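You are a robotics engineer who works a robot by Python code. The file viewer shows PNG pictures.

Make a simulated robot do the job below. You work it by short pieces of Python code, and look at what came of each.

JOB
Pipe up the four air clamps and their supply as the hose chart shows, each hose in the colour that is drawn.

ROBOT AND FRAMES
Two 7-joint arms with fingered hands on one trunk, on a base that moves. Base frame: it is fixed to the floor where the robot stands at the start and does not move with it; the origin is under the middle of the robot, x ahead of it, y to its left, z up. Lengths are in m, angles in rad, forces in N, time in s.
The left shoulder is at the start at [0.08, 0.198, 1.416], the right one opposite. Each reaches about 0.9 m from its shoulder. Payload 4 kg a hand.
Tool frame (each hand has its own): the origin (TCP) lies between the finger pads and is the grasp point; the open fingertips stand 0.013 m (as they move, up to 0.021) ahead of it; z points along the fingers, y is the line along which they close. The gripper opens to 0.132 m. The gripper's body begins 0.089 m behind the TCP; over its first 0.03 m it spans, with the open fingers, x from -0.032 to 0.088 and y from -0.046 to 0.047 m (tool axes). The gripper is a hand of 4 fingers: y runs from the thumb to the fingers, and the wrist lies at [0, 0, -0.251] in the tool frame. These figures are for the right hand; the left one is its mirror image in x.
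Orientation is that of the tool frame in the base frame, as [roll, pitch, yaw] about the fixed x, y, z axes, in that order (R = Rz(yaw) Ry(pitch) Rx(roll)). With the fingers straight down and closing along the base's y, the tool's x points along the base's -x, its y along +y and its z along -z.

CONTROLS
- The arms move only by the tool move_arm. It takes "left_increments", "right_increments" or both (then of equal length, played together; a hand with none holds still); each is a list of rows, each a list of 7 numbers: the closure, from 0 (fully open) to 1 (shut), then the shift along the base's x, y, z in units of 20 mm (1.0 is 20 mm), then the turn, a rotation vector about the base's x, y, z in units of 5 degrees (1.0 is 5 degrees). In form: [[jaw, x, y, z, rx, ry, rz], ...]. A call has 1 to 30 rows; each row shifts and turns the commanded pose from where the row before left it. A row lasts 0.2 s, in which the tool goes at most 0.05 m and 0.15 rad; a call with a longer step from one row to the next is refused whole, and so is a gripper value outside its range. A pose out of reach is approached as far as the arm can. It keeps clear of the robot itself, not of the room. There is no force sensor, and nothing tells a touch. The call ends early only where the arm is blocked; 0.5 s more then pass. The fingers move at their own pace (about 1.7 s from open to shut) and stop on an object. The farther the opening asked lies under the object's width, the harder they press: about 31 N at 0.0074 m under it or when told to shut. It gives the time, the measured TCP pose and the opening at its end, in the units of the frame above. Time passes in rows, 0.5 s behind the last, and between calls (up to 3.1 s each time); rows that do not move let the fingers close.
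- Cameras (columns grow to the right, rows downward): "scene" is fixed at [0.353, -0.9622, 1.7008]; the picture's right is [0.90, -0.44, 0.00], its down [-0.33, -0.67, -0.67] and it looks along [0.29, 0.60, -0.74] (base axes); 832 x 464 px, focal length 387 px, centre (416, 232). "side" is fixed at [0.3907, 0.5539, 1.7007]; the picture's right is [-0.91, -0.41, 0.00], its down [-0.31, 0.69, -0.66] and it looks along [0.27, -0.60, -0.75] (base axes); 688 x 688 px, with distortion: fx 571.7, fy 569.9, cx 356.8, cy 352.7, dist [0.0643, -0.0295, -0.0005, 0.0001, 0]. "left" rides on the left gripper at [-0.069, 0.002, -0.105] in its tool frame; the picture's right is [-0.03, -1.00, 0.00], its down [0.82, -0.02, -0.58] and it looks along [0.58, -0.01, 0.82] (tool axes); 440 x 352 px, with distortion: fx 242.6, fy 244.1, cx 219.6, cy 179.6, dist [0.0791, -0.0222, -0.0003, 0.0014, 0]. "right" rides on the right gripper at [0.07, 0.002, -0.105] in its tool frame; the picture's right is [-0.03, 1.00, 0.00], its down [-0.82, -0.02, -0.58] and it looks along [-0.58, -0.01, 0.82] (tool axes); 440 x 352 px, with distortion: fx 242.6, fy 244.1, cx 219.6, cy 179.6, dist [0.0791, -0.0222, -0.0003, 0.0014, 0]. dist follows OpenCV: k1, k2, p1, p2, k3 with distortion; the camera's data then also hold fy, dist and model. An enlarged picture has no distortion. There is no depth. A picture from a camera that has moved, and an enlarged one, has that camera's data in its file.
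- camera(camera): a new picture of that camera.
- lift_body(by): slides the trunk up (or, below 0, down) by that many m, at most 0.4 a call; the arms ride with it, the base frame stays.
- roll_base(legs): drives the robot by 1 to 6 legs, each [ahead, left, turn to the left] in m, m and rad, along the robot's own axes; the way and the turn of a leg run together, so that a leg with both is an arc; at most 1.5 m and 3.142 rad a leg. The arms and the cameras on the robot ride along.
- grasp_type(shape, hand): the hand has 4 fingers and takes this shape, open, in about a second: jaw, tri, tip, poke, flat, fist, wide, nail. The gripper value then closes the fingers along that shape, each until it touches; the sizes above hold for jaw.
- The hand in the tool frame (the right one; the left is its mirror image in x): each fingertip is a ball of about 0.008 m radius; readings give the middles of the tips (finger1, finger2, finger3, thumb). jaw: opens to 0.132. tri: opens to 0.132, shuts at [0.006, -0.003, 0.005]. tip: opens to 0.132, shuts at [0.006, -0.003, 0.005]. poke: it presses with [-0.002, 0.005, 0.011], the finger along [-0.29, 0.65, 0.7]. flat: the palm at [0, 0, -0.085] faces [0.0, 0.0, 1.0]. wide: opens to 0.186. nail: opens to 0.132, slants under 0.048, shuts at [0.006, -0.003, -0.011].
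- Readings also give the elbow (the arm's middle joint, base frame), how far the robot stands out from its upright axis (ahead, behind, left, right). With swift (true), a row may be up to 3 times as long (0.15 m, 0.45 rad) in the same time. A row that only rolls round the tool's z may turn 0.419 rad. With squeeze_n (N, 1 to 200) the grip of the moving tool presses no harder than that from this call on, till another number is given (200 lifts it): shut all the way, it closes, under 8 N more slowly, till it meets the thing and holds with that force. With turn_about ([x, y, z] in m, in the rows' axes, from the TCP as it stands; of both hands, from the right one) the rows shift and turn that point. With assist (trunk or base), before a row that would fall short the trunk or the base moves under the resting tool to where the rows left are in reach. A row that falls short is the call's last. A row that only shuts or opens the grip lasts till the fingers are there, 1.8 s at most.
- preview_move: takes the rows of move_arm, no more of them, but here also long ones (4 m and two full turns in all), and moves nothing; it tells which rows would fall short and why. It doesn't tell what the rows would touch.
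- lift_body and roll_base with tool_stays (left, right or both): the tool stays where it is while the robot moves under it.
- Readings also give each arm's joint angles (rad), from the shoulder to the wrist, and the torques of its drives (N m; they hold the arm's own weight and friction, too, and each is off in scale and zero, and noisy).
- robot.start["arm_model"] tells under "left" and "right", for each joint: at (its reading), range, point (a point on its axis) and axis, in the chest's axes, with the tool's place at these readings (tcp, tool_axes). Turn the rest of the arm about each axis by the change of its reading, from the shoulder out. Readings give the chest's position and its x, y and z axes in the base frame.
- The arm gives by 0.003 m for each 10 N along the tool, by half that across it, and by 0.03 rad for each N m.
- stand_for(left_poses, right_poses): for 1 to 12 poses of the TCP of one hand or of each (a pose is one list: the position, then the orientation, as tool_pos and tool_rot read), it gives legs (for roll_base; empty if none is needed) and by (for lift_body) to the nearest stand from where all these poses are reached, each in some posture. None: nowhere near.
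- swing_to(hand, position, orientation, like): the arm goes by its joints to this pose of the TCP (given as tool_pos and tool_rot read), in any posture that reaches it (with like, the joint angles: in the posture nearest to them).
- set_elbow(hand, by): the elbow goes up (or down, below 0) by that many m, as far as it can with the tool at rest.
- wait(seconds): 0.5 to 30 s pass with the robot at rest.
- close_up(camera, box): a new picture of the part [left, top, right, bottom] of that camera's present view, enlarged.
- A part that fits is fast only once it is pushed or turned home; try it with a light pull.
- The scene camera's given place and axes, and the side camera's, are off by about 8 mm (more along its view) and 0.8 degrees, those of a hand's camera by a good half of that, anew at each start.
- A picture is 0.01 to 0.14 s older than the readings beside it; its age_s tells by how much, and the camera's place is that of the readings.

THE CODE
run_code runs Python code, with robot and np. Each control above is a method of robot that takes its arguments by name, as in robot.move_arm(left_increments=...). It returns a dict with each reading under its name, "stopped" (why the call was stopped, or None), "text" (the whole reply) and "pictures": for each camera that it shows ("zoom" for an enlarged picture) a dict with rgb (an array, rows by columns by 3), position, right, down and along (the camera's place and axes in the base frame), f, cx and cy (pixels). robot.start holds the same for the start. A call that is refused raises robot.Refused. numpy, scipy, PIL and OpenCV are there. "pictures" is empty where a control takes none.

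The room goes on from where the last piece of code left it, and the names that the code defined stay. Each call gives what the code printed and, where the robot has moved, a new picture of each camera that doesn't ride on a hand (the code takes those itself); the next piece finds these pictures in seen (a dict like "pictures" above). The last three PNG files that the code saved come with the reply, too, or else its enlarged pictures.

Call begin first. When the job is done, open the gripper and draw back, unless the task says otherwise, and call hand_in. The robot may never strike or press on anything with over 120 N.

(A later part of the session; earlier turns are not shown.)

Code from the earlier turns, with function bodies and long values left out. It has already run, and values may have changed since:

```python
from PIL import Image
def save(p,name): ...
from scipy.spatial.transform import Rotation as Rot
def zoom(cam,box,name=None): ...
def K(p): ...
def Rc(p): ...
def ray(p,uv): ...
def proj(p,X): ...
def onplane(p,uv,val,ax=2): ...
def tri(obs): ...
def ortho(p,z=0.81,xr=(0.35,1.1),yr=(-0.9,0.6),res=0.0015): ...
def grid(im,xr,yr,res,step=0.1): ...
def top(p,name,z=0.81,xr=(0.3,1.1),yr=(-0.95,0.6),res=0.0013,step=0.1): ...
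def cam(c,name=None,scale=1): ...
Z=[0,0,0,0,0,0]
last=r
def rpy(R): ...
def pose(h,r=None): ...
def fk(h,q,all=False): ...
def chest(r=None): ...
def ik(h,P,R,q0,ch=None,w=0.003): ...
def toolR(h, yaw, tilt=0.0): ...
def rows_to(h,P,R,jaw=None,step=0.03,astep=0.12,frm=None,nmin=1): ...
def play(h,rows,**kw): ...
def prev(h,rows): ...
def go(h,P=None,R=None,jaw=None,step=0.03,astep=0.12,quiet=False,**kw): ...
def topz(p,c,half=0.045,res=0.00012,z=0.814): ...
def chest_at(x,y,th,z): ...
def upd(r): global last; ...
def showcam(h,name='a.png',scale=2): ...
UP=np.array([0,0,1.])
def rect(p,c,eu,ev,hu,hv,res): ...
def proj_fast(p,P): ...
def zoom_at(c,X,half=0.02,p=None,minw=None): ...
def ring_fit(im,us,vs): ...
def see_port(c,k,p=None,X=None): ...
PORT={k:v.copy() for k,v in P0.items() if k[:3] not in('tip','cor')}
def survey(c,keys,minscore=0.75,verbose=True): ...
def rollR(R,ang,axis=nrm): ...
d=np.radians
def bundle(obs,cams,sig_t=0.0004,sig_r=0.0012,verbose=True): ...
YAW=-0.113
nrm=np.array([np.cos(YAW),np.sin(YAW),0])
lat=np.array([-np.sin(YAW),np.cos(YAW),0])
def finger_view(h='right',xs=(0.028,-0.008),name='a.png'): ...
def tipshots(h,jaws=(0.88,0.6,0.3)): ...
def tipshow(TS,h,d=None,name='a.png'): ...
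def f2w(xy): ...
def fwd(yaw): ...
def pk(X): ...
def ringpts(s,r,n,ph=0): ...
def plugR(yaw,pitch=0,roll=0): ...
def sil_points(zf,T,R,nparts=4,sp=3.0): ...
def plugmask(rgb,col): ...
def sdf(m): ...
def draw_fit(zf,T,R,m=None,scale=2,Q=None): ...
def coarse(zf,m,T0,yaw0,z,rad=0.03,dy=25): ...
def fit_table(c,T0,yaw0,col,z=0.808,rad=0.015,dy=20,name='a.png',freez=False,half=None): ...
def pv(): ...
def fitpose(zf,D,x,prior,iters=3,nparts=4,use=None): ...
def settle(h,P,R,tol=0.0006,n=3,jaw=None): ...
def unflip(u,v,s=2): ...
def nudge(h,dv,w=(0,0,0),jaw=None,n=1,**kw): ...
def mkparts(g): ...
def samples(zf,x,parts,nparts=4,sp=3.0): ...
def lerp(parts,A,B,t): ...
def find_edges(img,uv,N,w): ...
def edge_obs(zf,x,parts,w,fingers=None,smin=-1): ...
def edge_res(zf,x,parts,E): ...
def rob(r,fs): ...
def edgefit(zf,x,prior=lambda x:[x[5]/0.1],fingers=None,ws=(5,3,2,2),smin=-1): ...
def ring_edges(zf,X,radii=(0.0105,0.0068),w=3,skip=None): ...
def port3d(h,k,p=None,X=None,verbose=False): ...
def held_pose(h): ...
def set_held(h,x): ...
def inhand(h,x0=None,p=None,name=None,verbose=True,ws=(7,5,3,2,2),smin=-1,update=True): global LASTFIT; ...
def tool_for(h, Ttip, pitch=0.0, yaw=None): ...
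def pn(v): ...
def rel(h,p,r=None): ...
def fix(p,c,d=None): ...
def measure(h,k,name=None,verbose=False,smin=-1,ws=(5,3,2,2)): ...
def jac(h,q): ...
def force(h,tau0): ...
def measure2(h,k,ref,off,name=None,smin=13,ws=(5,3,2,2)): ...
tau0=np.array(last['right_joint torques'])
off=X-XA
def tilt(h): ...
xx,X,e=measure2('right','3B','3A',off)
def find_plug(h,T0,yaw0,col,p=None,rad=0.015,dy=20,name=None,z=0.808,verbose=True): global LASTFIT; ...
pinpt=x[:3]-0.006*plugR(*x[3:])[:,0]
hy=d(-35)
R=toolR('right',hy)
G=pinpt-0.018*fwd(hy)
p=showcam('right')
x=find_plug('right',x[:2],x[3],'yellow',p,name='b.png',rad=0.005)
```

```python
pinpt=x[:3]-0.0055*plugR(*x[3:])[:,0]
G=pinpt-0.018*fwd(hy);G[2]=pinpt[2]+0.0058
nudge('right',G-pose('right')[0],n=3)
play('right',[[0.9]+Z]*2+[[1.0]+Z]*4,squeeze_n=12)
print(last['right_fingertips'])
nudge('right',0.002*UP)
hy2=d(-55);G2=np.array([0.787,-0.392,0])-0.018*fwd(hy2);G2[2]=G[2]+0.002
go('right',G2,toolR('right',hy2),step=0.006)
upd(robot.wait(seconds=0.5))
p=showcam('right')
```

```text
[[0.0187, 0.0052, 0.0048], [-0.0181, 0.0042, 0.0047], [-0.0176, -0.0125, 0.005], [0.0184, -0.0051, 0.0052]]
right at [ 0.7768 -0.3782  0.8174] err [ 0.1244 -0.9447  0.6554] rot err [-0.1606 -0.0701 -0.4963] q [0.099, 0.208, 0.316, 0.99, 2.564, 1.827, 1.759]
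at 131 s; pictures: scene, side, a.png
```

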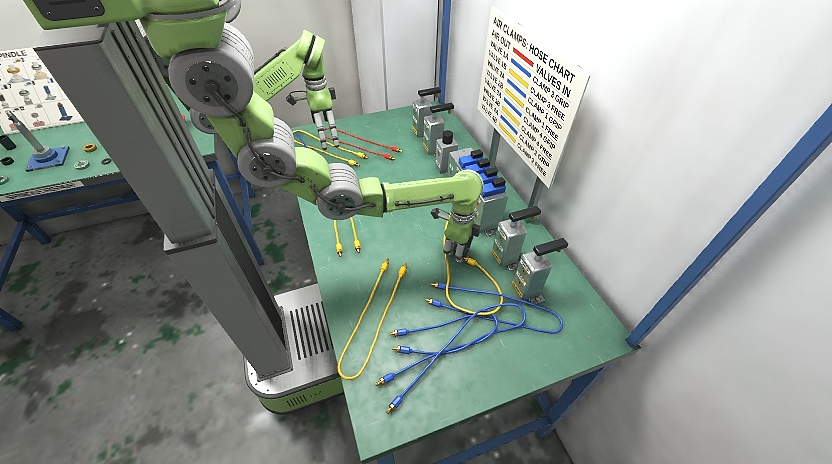

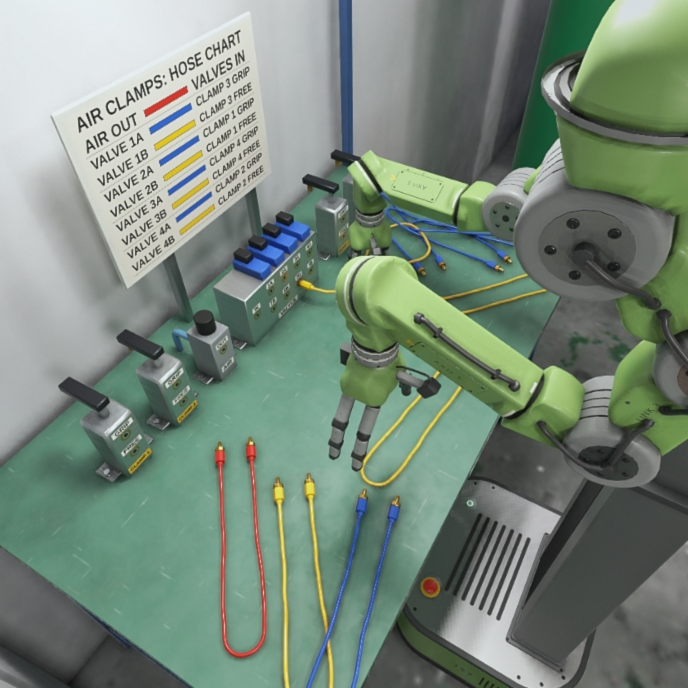

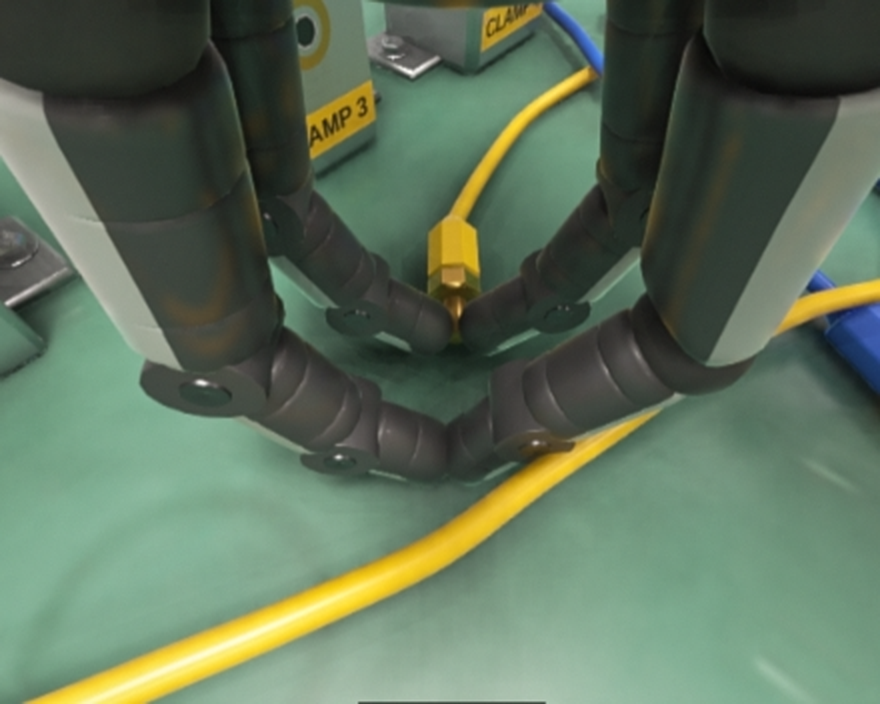

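```python
hy2=d(-88);G2=np.array([0.787,-0.378,0])-0.018*fwd(hy2);G2[2]=G[2]+0.001
go('right',G2,toolR('right',hy2),step=0.004,astep=0.07)
play('right',[[0.92]+Z]*2+[[0.84]+Z]*2,squeeze_n=200)
nudge('right',0.02*UP,n=3)
nudge('right',0.04*UP-0.02*nrm,n=2)
upd(robot.wait(seconds=0.5))
p=showcam('right')
```

```text
right at [ 0.7864 -0.3599  0.8158] err [0.0282 0.111  0.0554] rot err [0.1111 0.0954 0.2463] q [0.059, 0.258, 0.258, 0.986, 2.573, 1.815, 2.368]
at 138 s; pictures: scene, side, a.png
```

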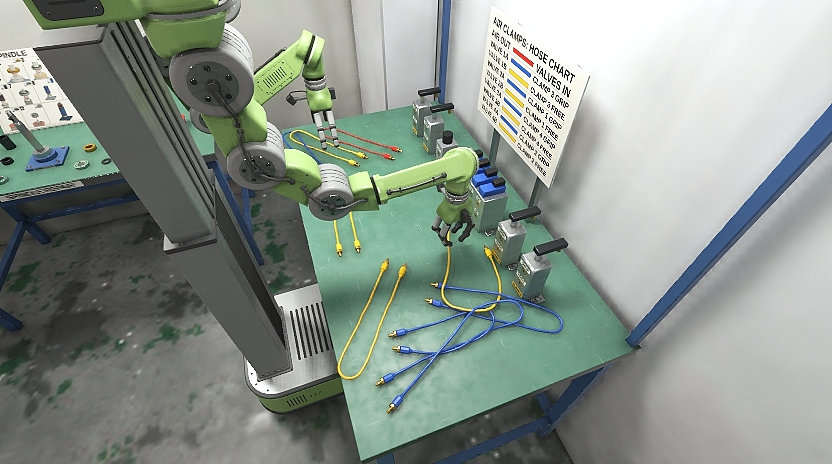

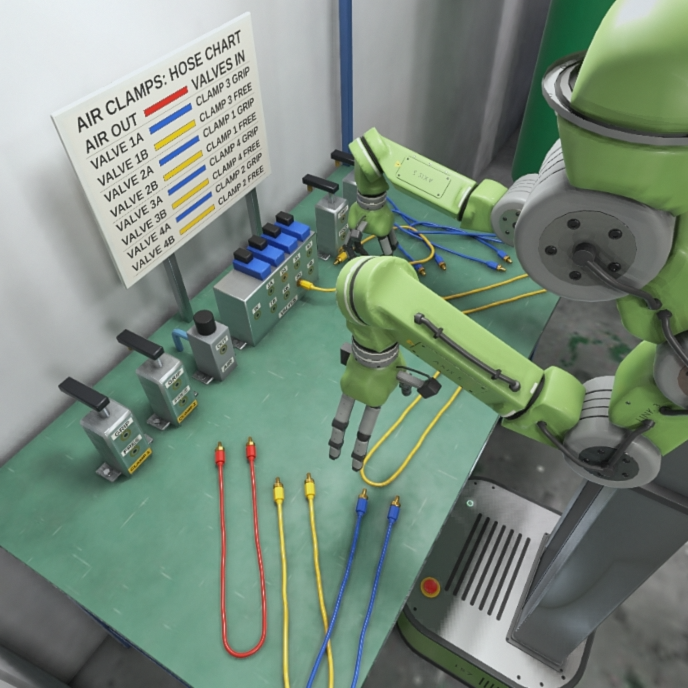

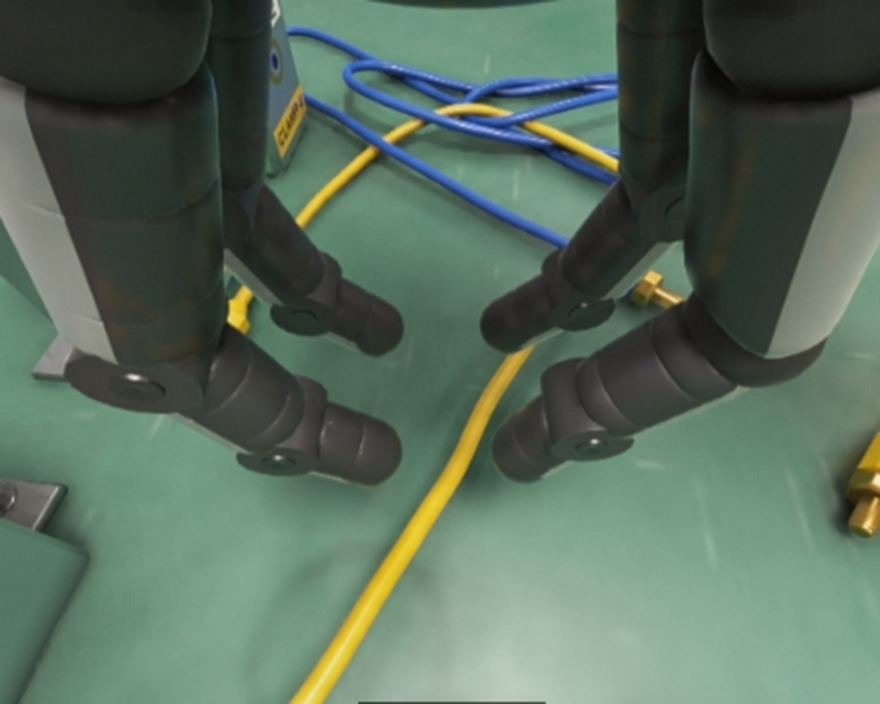

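```python
go('right',np.array([0.75,-0.40,0.90]),toolR('right',d(-45)),jaw=0.3)
go('right',np.array([0.78,-0.41,0.90]),toolR('right',YAW))
upd(robot.wait(seconds=0.5))
p=showcam('right')
top(fix(p,'right'),'b.png',z=0.806,xr=(0.66,0.92),yr=(-0.6,-0.26),res=0.0004,step=0.02)
zoom('scene',[370,200,590,420],'c.png')
```

```text
right at [ 0.751  -0.4006  0.9002] err [ 1.  -0.6  0.2] rot err [ 0.186  -0.0246 -0.3551] q [0.166, 0.007, 0.602, 1.159, 2.363, 2.204, 1.311]
right at [ 0.7793 -0.4104  0.9002] err [-0.7 -0.4  0.2] rot err [ 0.0779 -0.1241  0.138 ] q [0.169, 0.105, 0.607, 1.007, 2.412, 2.126, 0.675]
at 142 s; pictures: scene, side, a.png, b.png, c.png
```

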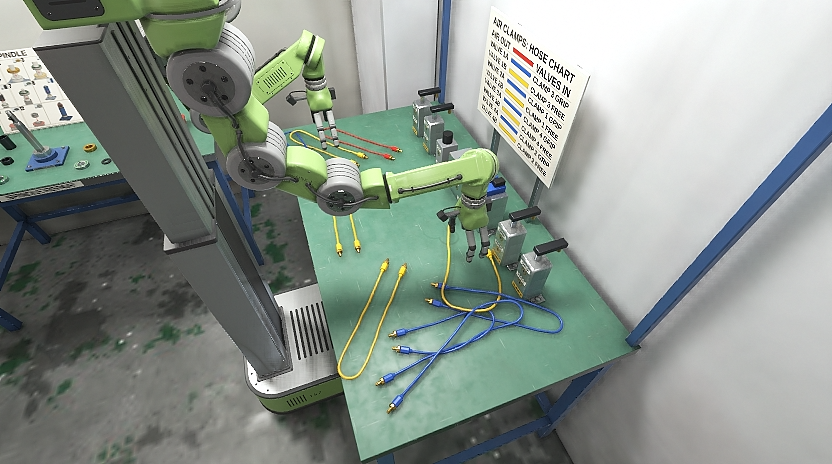

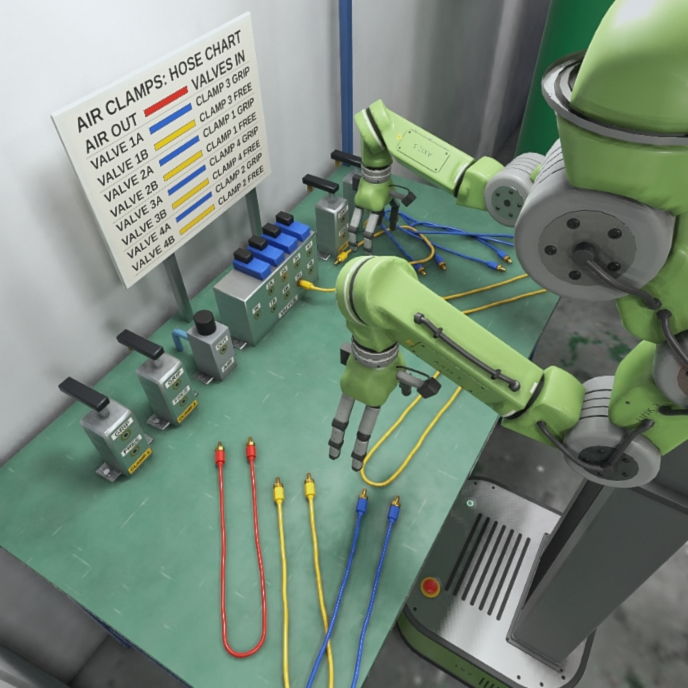

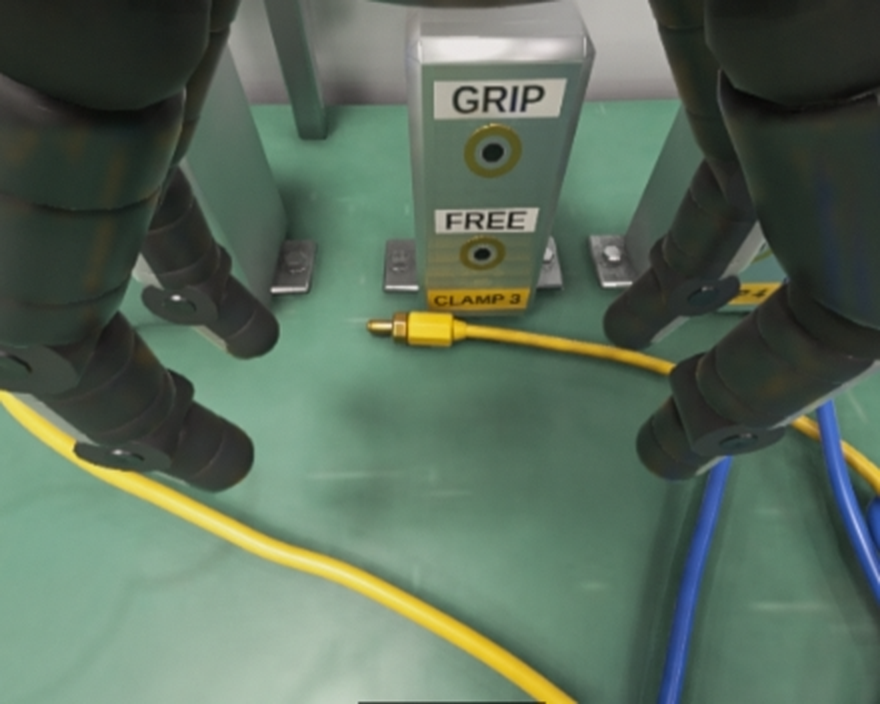

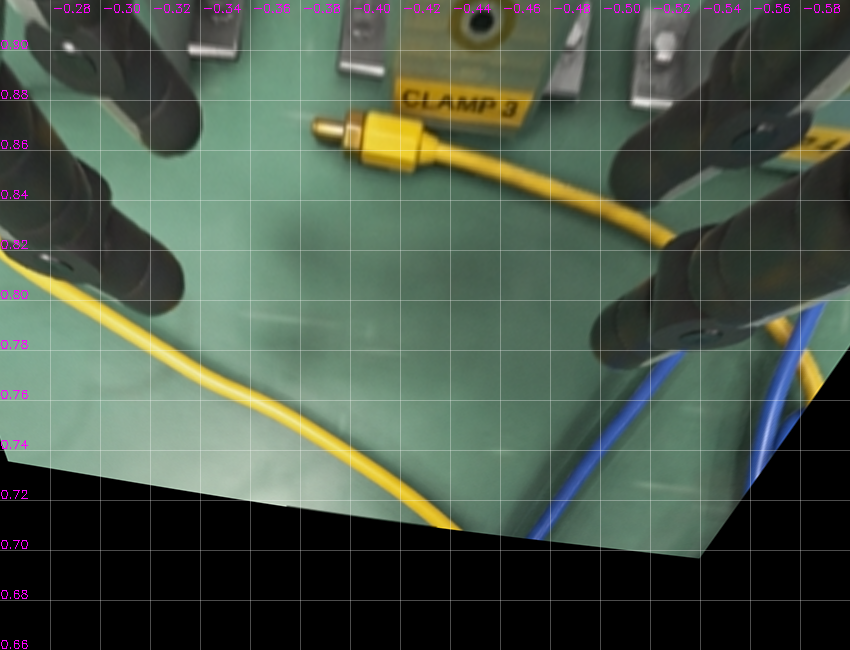

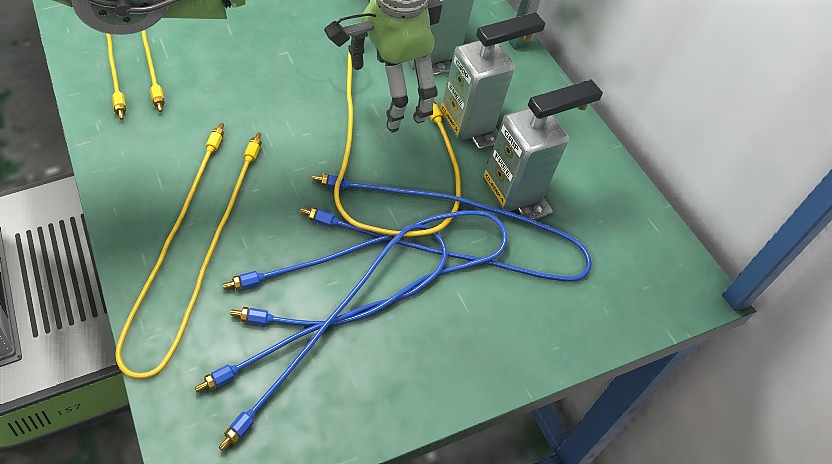

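```python
hy=d(70);f_=fwd(hy);l_=np.cross(UP,f_)
R=rollR(toolR('right',hy),d(4),f_)
go('right',np.array([0.75,-0.47,0.90]),toolR('right',d(30)),jaw=0.3)
go('right',np.array([0.765,-0.472,0.87]),R,jaw=0.0)
upd(robot.wait(seconds=0.5))
def tipsW(h):
    Pt,Rt=pose(h);return np.array([Pt+Rt@np.array(t_) for t_ in last[h+'_fingertips']])
print(tipsW('right'))
mid=np.array([0.851,-0.502,0.84]);Pg=mid-R@np.array([0,-0.074,0.005]);print(Pg)
go('right',Pg,R,step=0.008);upd(robot.wait(seconds=0.5));print(tipsW('right'))
p=showcam('right')
zoom('scene',[450,225,560,330],'b.png');zoom('side',[310,160,440,290],'c.png')
```

```text
right at [ 0.749  -0.4692  0.9012] err [-1.   0.8  1.2] rot err [-0.0918 -0.252   0.2285] q [0.309, 0.037, 0.703, 0.97, 2.421, 2.107, -0.093]
right at [ 0.7657 -0.4721  0.8711] err [ 0.7 -0.1  1.1] rot err [0.0541 0.1498 0.2786] q [0.3, 0.215, 0.618, 0.71, 2.491, 1.972, -0.709]
[[ 0.6895 -0.4645  0.8713]
 [ 0.7017 -0.4306  0.8701]
 [ 0.8403 -0.4805  0.8604]
 [ 0.8296 -0.5145  0.861 ]]
[ 0.782  -0.4769  0.8501]
right at [ 0.7817 -0.4764  0.8506] err [-0.2599  0.4715  0.4502] rot err [ 0.0839 -0.1048  0.1066] q [0.297, 0.347, 0.48, 0.63, 2.557, 1.841, -0.635]
[[ 0.7052 -0.469   0.8504]
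 [ 0.7174 -0.4351  0.8492]
 [ 0.8561 -0.485   0.8405]
 [ 0.8454 -0.519   0.8411]]
at 148 s; pictures: scene, side, a.png, b.png, c.png
```

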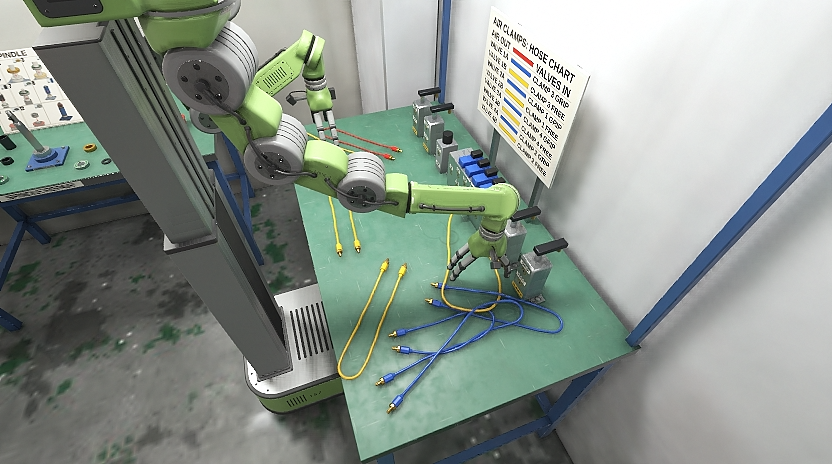

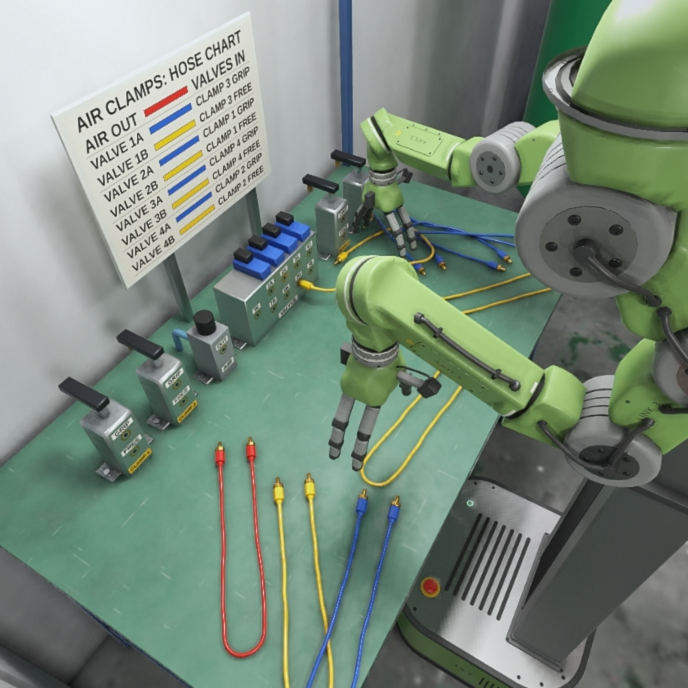

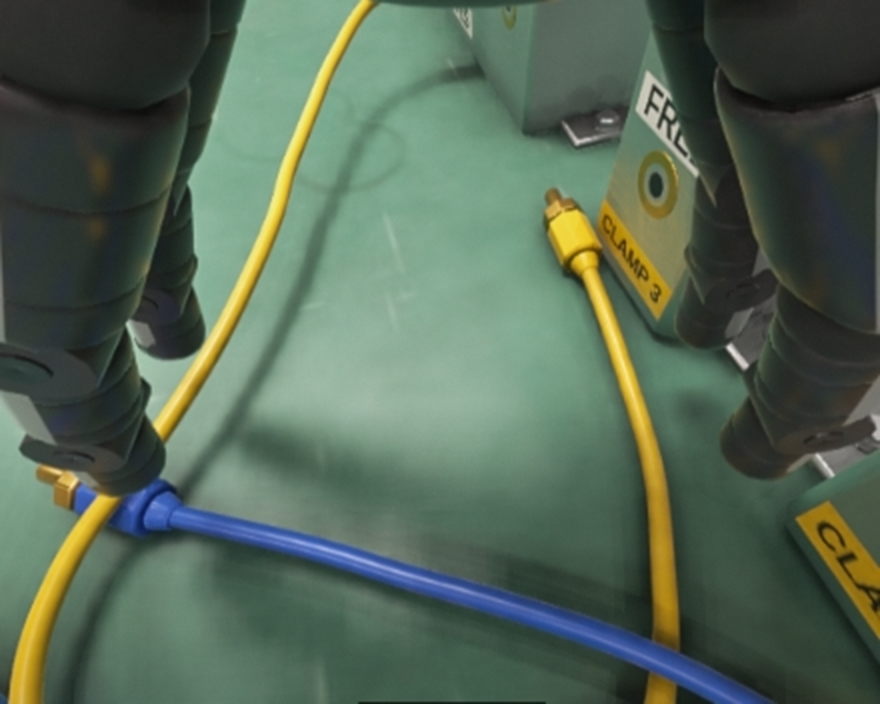

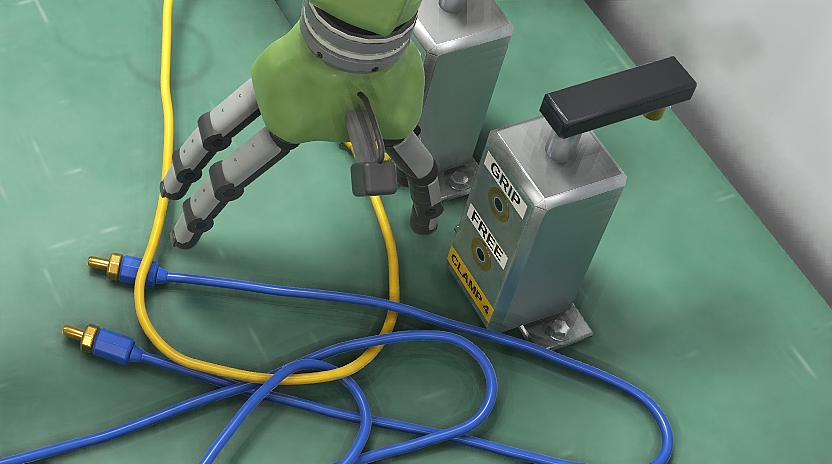

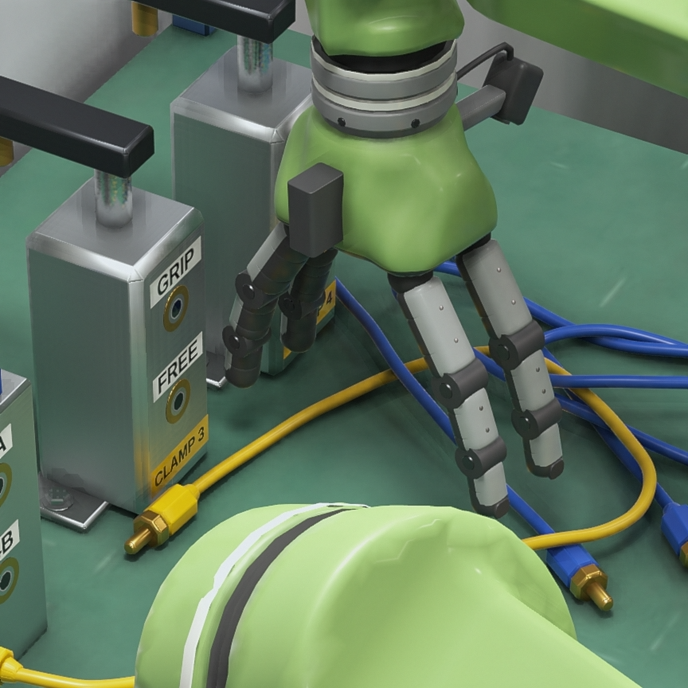

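```python
tau0=np.array(last['right_joint torques'])
play('right',[[0.05]+Z]*2)
nudge('right',-0.002*l_)
nudge('right',-0.022*UP,n=5);upd(robot.wait(seconds=0.5));print(tipsW('right'),force('right',tau0))
a=cam('right')['rgb'][::-1,::-1]
dz=0.8095-tipsW('right')[2:,2].mean()
nudge('right',dz*UP,n=4);upd(robot.wait(seconds=0.5));print(tipsW('right'),force('right',tau0))
b=cam('right')['rgb'][::-1,::-1]
Image.fromarray(np.hstack([a,b])).resize((1320,528),Image.LANCZOS).save('a.png')
```

```text
[[ 0.7116 -0.4691  0.8258]
 [ 0.7231 -0.4349  0.8266]
 [ 0.8565 -0.4832  0.8166]
 [ 0.8445 -0.5174  0.817 ]] [ 0.1731 -0.0793 -0.5258]
[[ 0.7109 -0.47    0.8208]
 [ 0.7223 -0.4358  0.8216]
 [ 0.8558 -0.4839  0.8116]
 [ 0.8438 -0.518   0.812 ]] [ 0.073  -0.028  -0.5339]
at 153 s; pictures: scene, side, a.png
```

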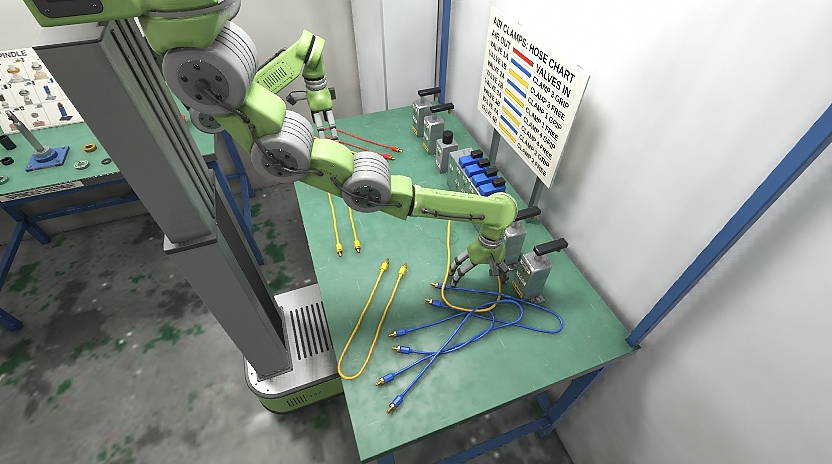

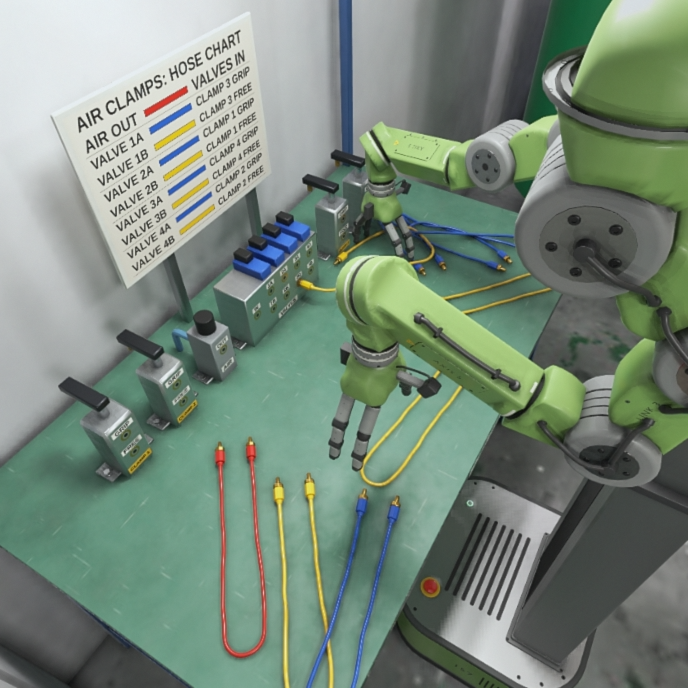

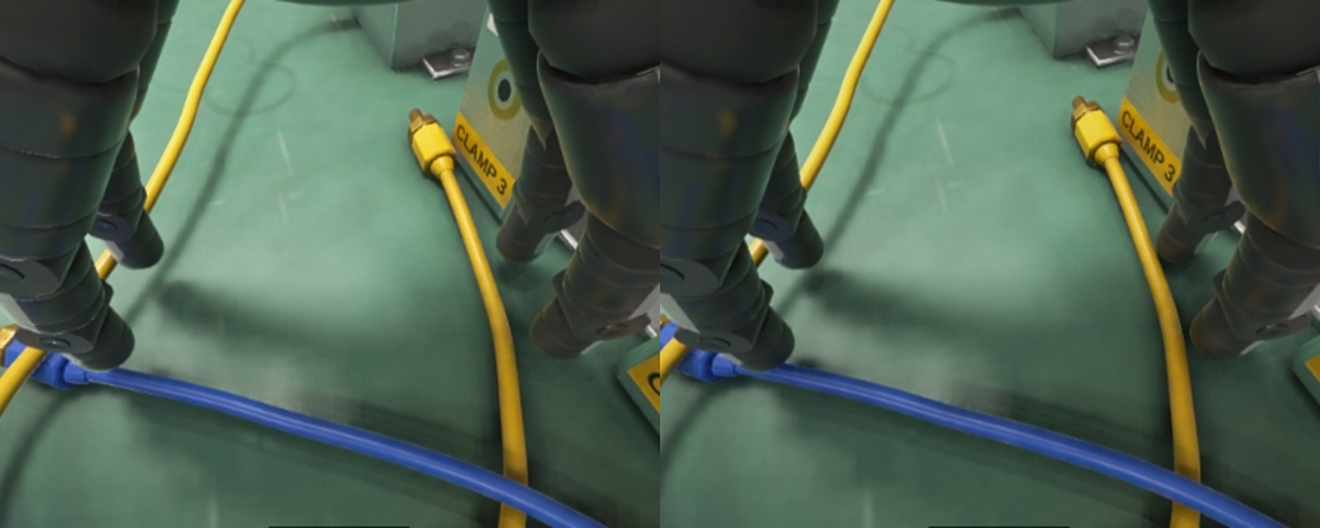

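```python
rows=[];n=14;zprev=0.0707*np.sin(d(4))+0.001
for i in range(1,n+1):
    j=0.05+(0.74-0.05)*i/n;ro=d(4)*(1-max(0,(i-4))/(n-4));zz=(0.074-0.066*j)*np.sin(ro)
    dro=-d(4)/(n-4) if i>4 else 0
    rows.append([j,0,0,(zz-zprev)/0.02]+list(np.degrees(dro*f_)/5));zprev=zz
play('right',rows);upd(robot.wait(seconds=0.5));print(tipsW('right'),force('right',tau0))
a=cam('right')['rgb'][::-1,::-1]
nudge('right',0.02*f_,n=5);upd(robot.wait(seconds=0.5));print(tipsW('right'),force('right',tau0))
b=cam('right')['rgb'][::-1,::-1]
Image.fromarray(np.hstack([a,b])).resize((1320,528),Image.LANCZOS).save('a.png')
```

```text
[[ 0.7541 -0.4853  0.8094]
 [ 0.7663 -0.4513  0.8077]
 [ 0.8157 -0.4688  0.8085]
 [ 0.805  -0.5035  0.8074]] [-0.713  -0.2743 -1.4188]
[[ 0.7617 -0.4654  0.809 ]
 [ 0.7746 -0.432   0.8086]
 [ 0.8214 -0.4491  0.8085]
 [ 0.8097 -0.4829  0.8087]] [ 0.0848  0.3616 -2.7892]
at 161 s; pictures: scene, side, a.png
```

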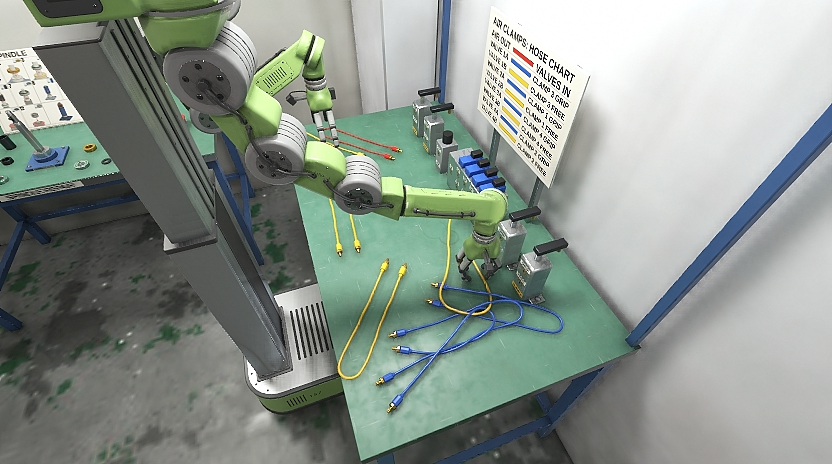

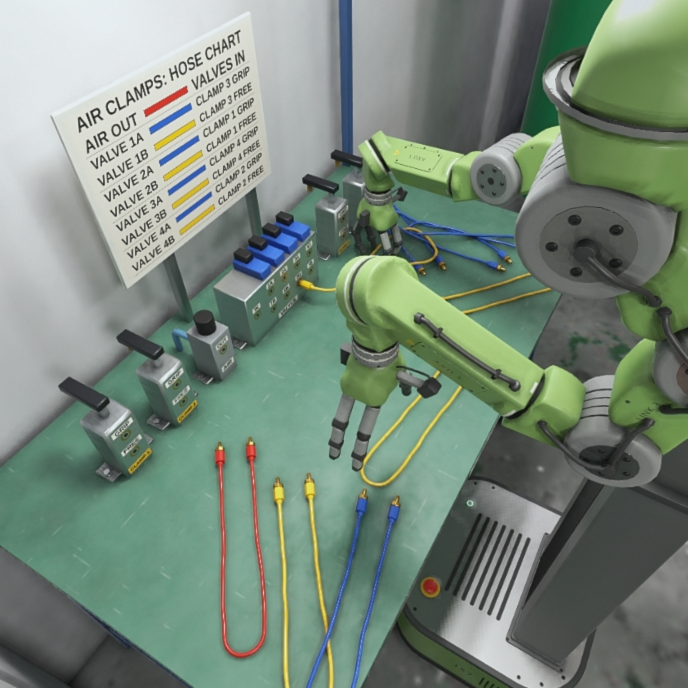

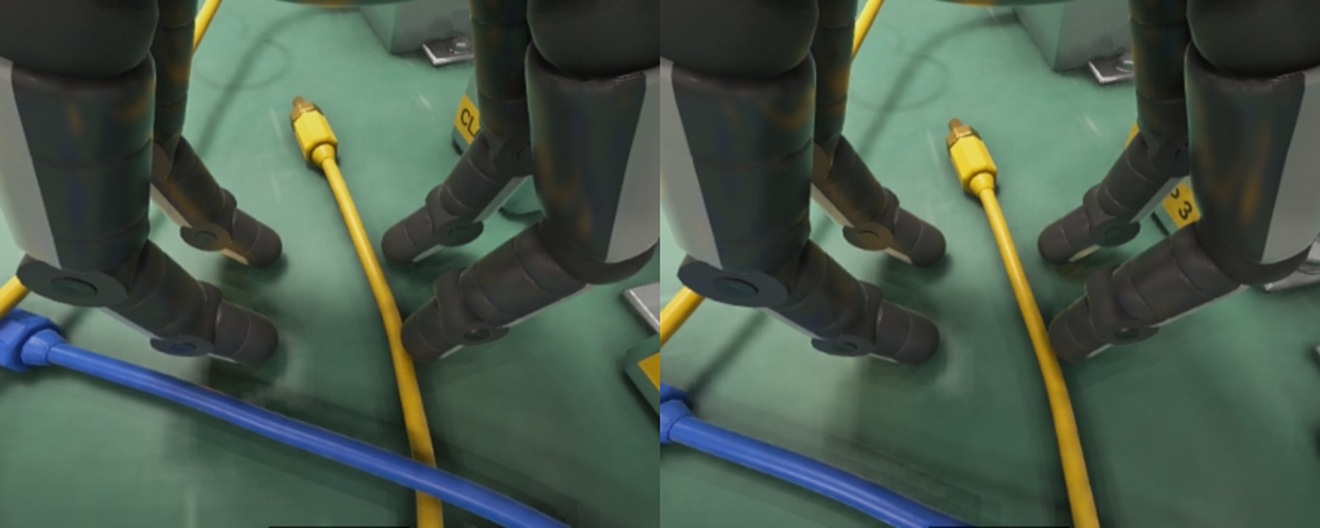

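```python
nudge('right',0.0008*UP);upd(robot.wait(seconds=0.5))
p=cam('right');pf=fix(p,'right')
T0=onplane(pf,unflip(955-660,120,1.5),0.809);print(T0)
x=find_plug('right',T0,d(88),'yellow',p,name='b.png')
def grip_pose(h,x,s=0.0365):
    a=plugR(*x[3:])[:,0];pin=x[:3]-s*a;G=pin-0.018*fwd(x[3]);return G,toolR(h,x[3]),pin
G,R,pin=grip_pose('right',x);G[2]=pose('right')[0][2]
print(G,pose('right')[0])
Gm=G-0.012*fwd(x[3])
go('right',Gm,R,step=0.004,astep=0.04);upd(robot.wait(seconds=0.5));print(force('right',tau0))
p=showcam('right')
x=find_plug('right',x[:2],x[3],'yellow',p,name='b.png')
```

```text
[ 0.8101 -0.3634  0.809 ]
plug tip [ 0.8097 -0.3619  0.8068] ypr [87.2 -0.3  0. ] med 0.10 n 182
[ 0.807  -0.4163  0.8139] [ 0.792  -0.4573  0.8139]
right at [ 0.8054 -0.4289  0.8132] err [-1.0447 -0.6143 -0.7   ] rot err [-0.1821 -0.1968 -0.1577] q [0.19, 0.356, 0.387, 0.635, 2.646, 1.641, -0.735]
[ 0.4872 -0.1306 -1.2392]
plug tip [ 0.8074 -0.3626  0.8058] ypr [89.9 -0.8 -0. ] med 0.08 n 183
at 164 s; pictures: scene, side, a.png, b.png
```

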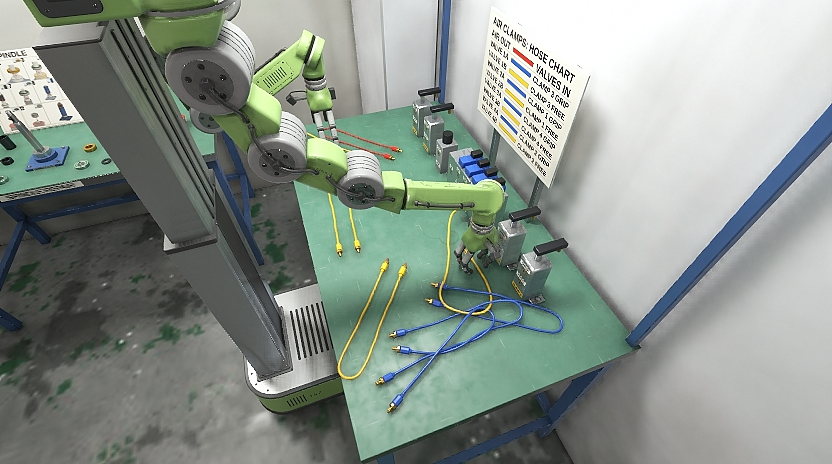

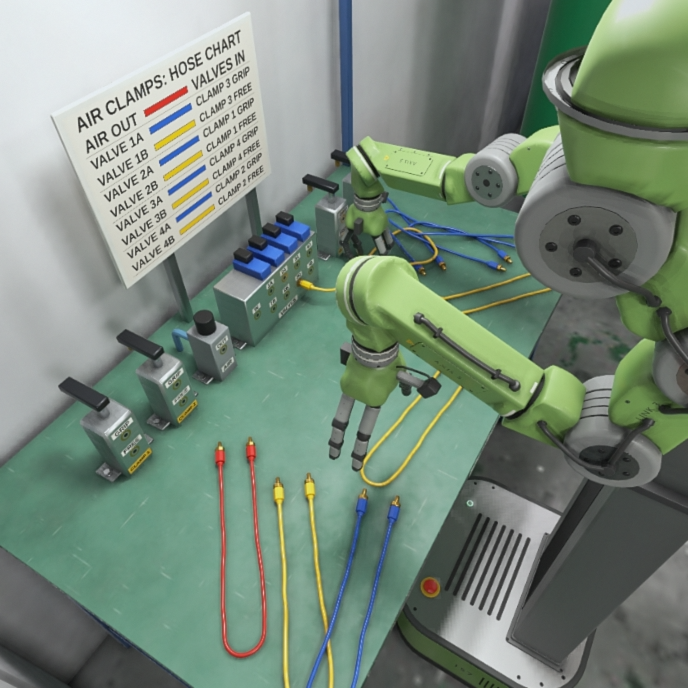

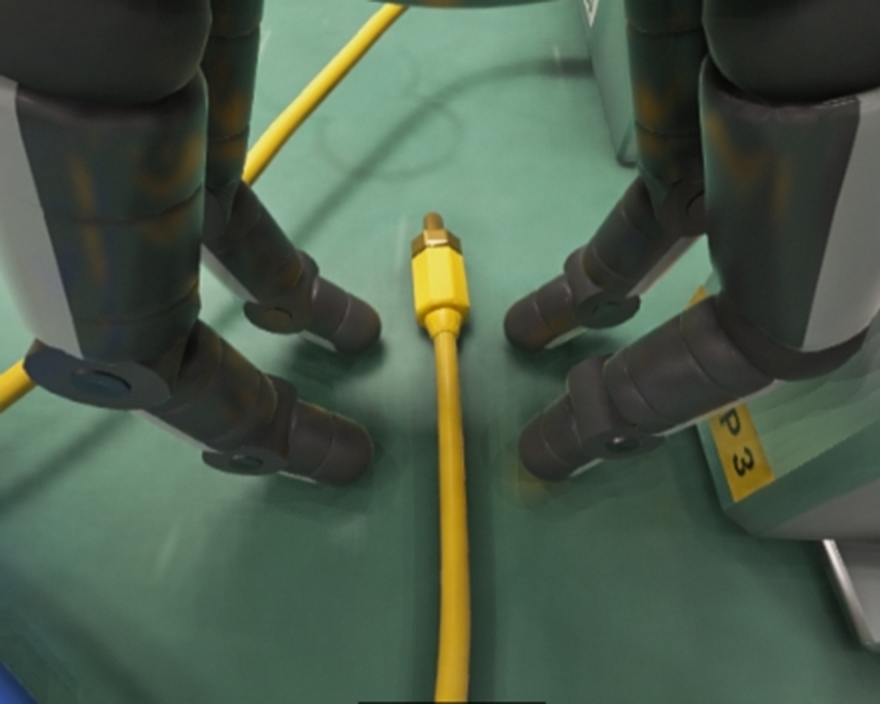

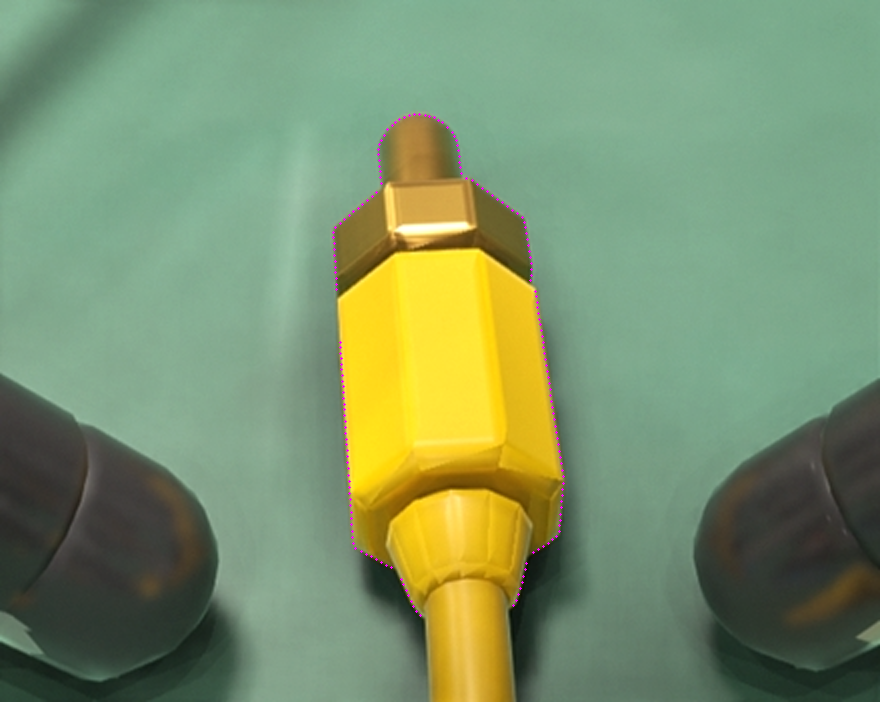

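```python
def rel_move(h,G,R,n=3,**kw):
    Pt,Rt=pose(h);return nudge(h,G-Pt,Rot.from_matrix(R@Rt.T).as_rotvec(),n=n,**kw)
def close_lift(h,x,up=0.04):
    Pt,Rt=pose(h);set_held(h,x)
    play(h,[[0.82]+Z]+[[0.87]+Z]*2+[[0.92]+Z]*2+[[1.0]+Z]*3)
    nudge(h,UP*0.012,n=3);nudge(h,UP*(up-0.012),n=3);upd(robot.wait(seconds=0.5))
    print('tips',last[h+'_fingertips'])
def refit_held(h,col,name='b.png'):
    Pt,Rt=pose(h);sg=-1 if h=='right' else 1;best=None
    FT=[Pt+Rt@np.array(t_) for t_ in last[h+'_fingertips']]
    x0=held_pose(h);p=cam(h)
    z=zoom_at(h,x0[:3]-0.025*plugR(*x0[3:])[:,0],0.03,p);zf=fix(z,h);D=sdf(plugmask(zf['rgb'],col))
    for dp in (0,-0.15,0.15,0.35):
        a0=plugR(*x0[3:])[:,0];x1=x0.copy();x1[4]+=dp;x1[:3]=x0[:3]-0.035*a0+0.035*plugR(*x1[3:])[:,0]
        def pri(x):
            tl=Rt.T@(x[:3]-Pt);al=Rt.T@plugR(*x[3:])[:,0];s=(sg*tl[0]-0.018)/(sg*al[0]);pin=tl-s*al
            return np.r_[x[5]/0.1,(pin[2]-0.0055)/0.0007]
        x1,_,_=fitpose(zf,D,x1,pri,iters=2)
        x1,r,Q,sd=edgefit(zf,x1,fingers=FT,ws=(5,3,2))
        sc=np.sum(abs(r)<0.5)
        if best is None or sc>best[0]: best=(sc,x1)
        if np.mean(abs(r)<0.5)>0.8 and len(r)>90: break
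    return inhand(h,best[1],p,name=name,ws=(3,2,2))
G,R,pin=grip_pose('right',x);G[2]=pose('right')[0][2]
rel_move('right',G,R,n=4);upd(robot.wait(seconds=0.5))
x=find_plug('right',x[:2],x[3],'yellow',rad=0.005)
close_lift('right',x)
xx=refit_held('right','yellow')
showcam('right')
```

```text
plug tip [ 0.807  -0.3633  0.8079] ypr [90.  -1.  -0.1] med 0.08 n 194
tips [[0.018, 0.0071, 0.0032], [-0.0181, 0.0136, 0.0042], [-0.0179, -0.0125, 0.0042], [0.0187, -0.01, 0.0024]]
plug ypr [91.8 -1.7  0.8] in tool tip [-54.2   1.1   7.4] pinch s 36.2 y 0.1 z 6.2 relpitch -1.9 med 0.17 n 138
at 171 s; pictures: scene, side, b.png, a.png
```

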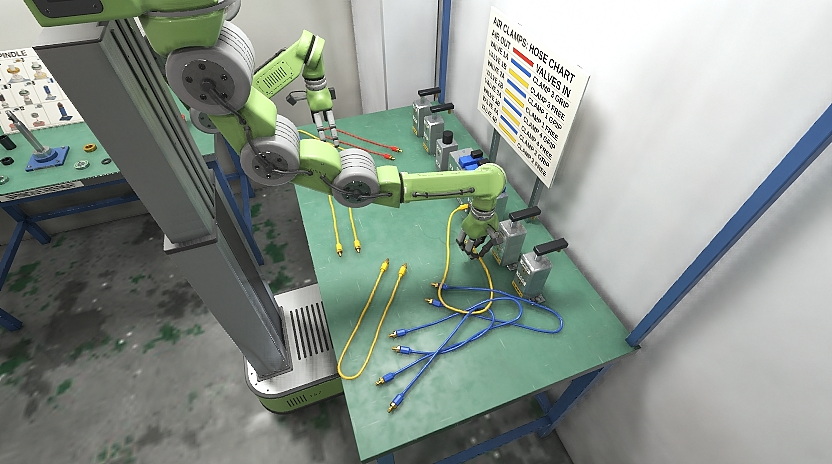

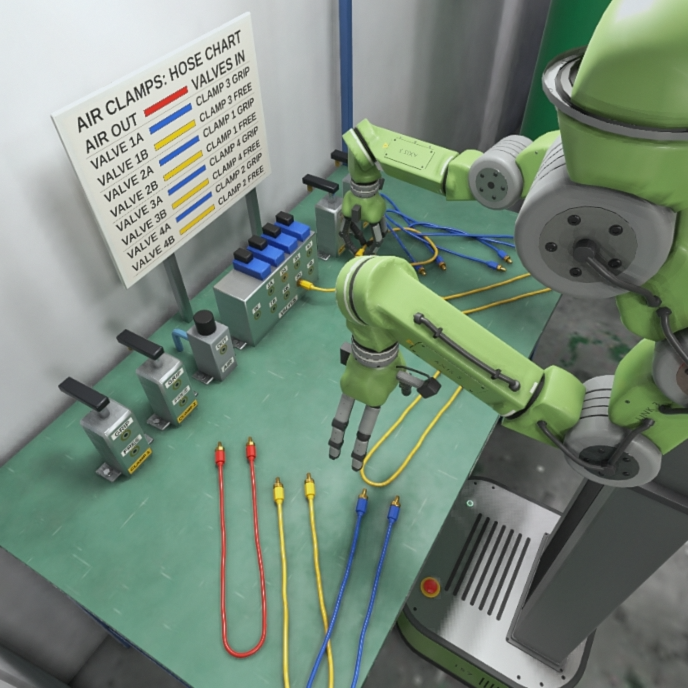

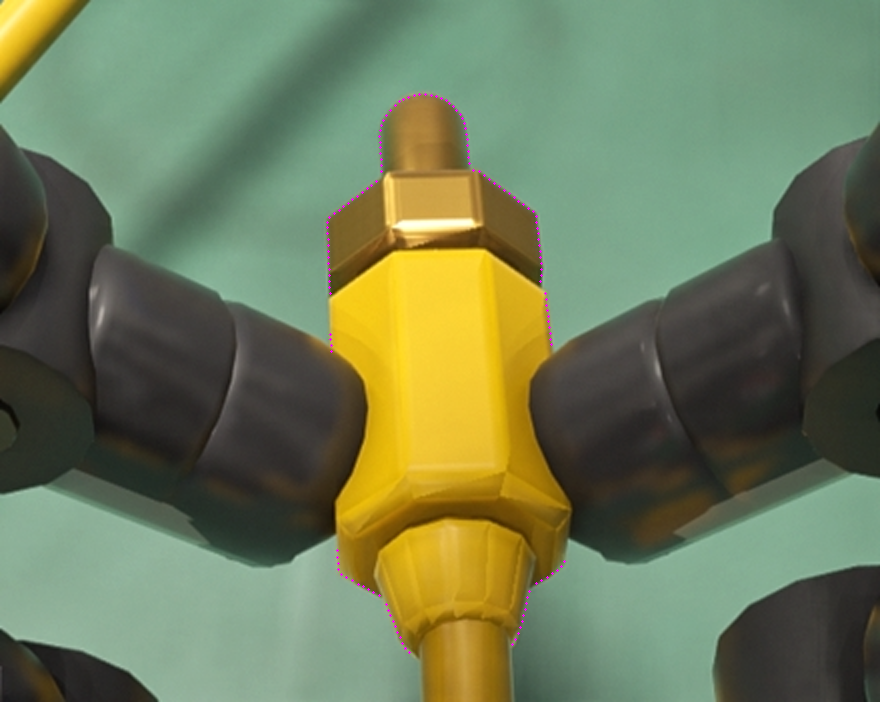

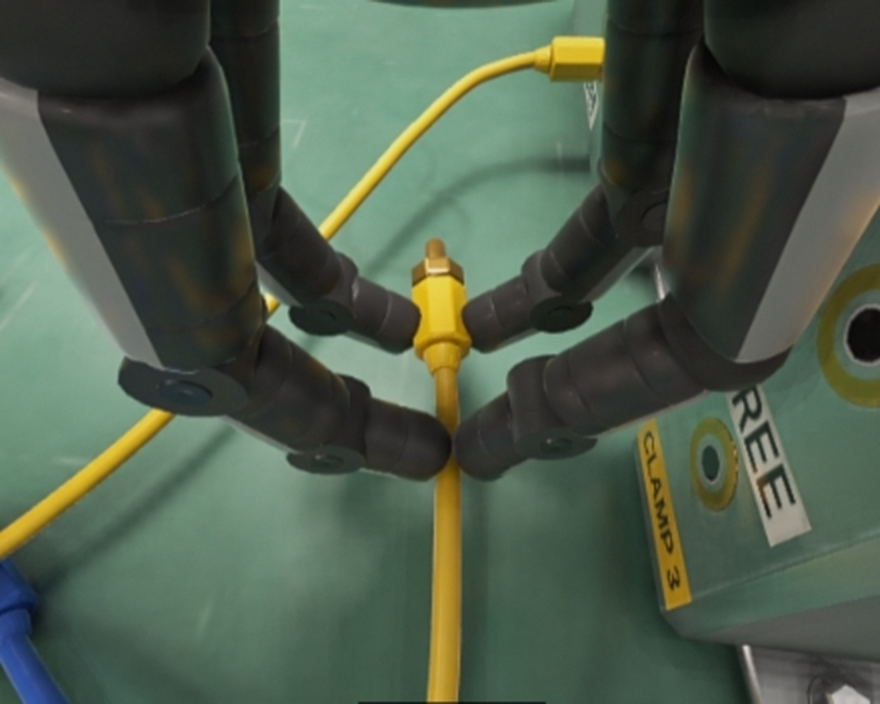

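```python
go('right',np.array([0.75,-0.43,0.862]),toolR('right',d(45)),step=0.01,astep=0.07)
go('right',np.array([0.73,-0.49,0.862]),toolR('right',d(5)),step=0.01,astep=0.07)
P1,R1=tool_for('right',PORT['C4F']-0.05*nrm)
go('right',P1,R1,step=0.01,astep=0.07);upd(robot.wait(seconds=0.5))
showcam('right');xx=refit_held('right','yellow')
zoom('scene',[370,200,590,420],'c.png')
```

```text
right at [ 0.7496 -0.4311  0.863 ] err [-0.4 -1.1  1. ] rot err [-0.1456  0.0164  0.0685] q [0.23, 0.023, 0.628, 0.965, 2.491, 1.976, -0.201]
right at [ 0.7294 -0.4899  0.8624] err [-0.6  0.1  0.4] rot err [ 0.029   0.06   -0.3251] q [0.374, 0.068, 0.559, 0.997, 2.489, 1.986, 0.356]
right at [ 0.752  -0.5498  0.8544] err [ 0.2096 -1.317   0.4776] rot err [-0.136   0.0997  0.3758] q [0.464, 0.286, 0.408, 0.85, 2.578, 1.831, 0.56]
plug ypr [-6.3  0.9  1.3] in tool tip [-54.    0.9   6.9] pinch s 36.0 y 0.1 z 6.1 relpitch -1.2 med 0.16 n 140
at 179 s; pictures: scene, side, a.png, b.png, c.png
```

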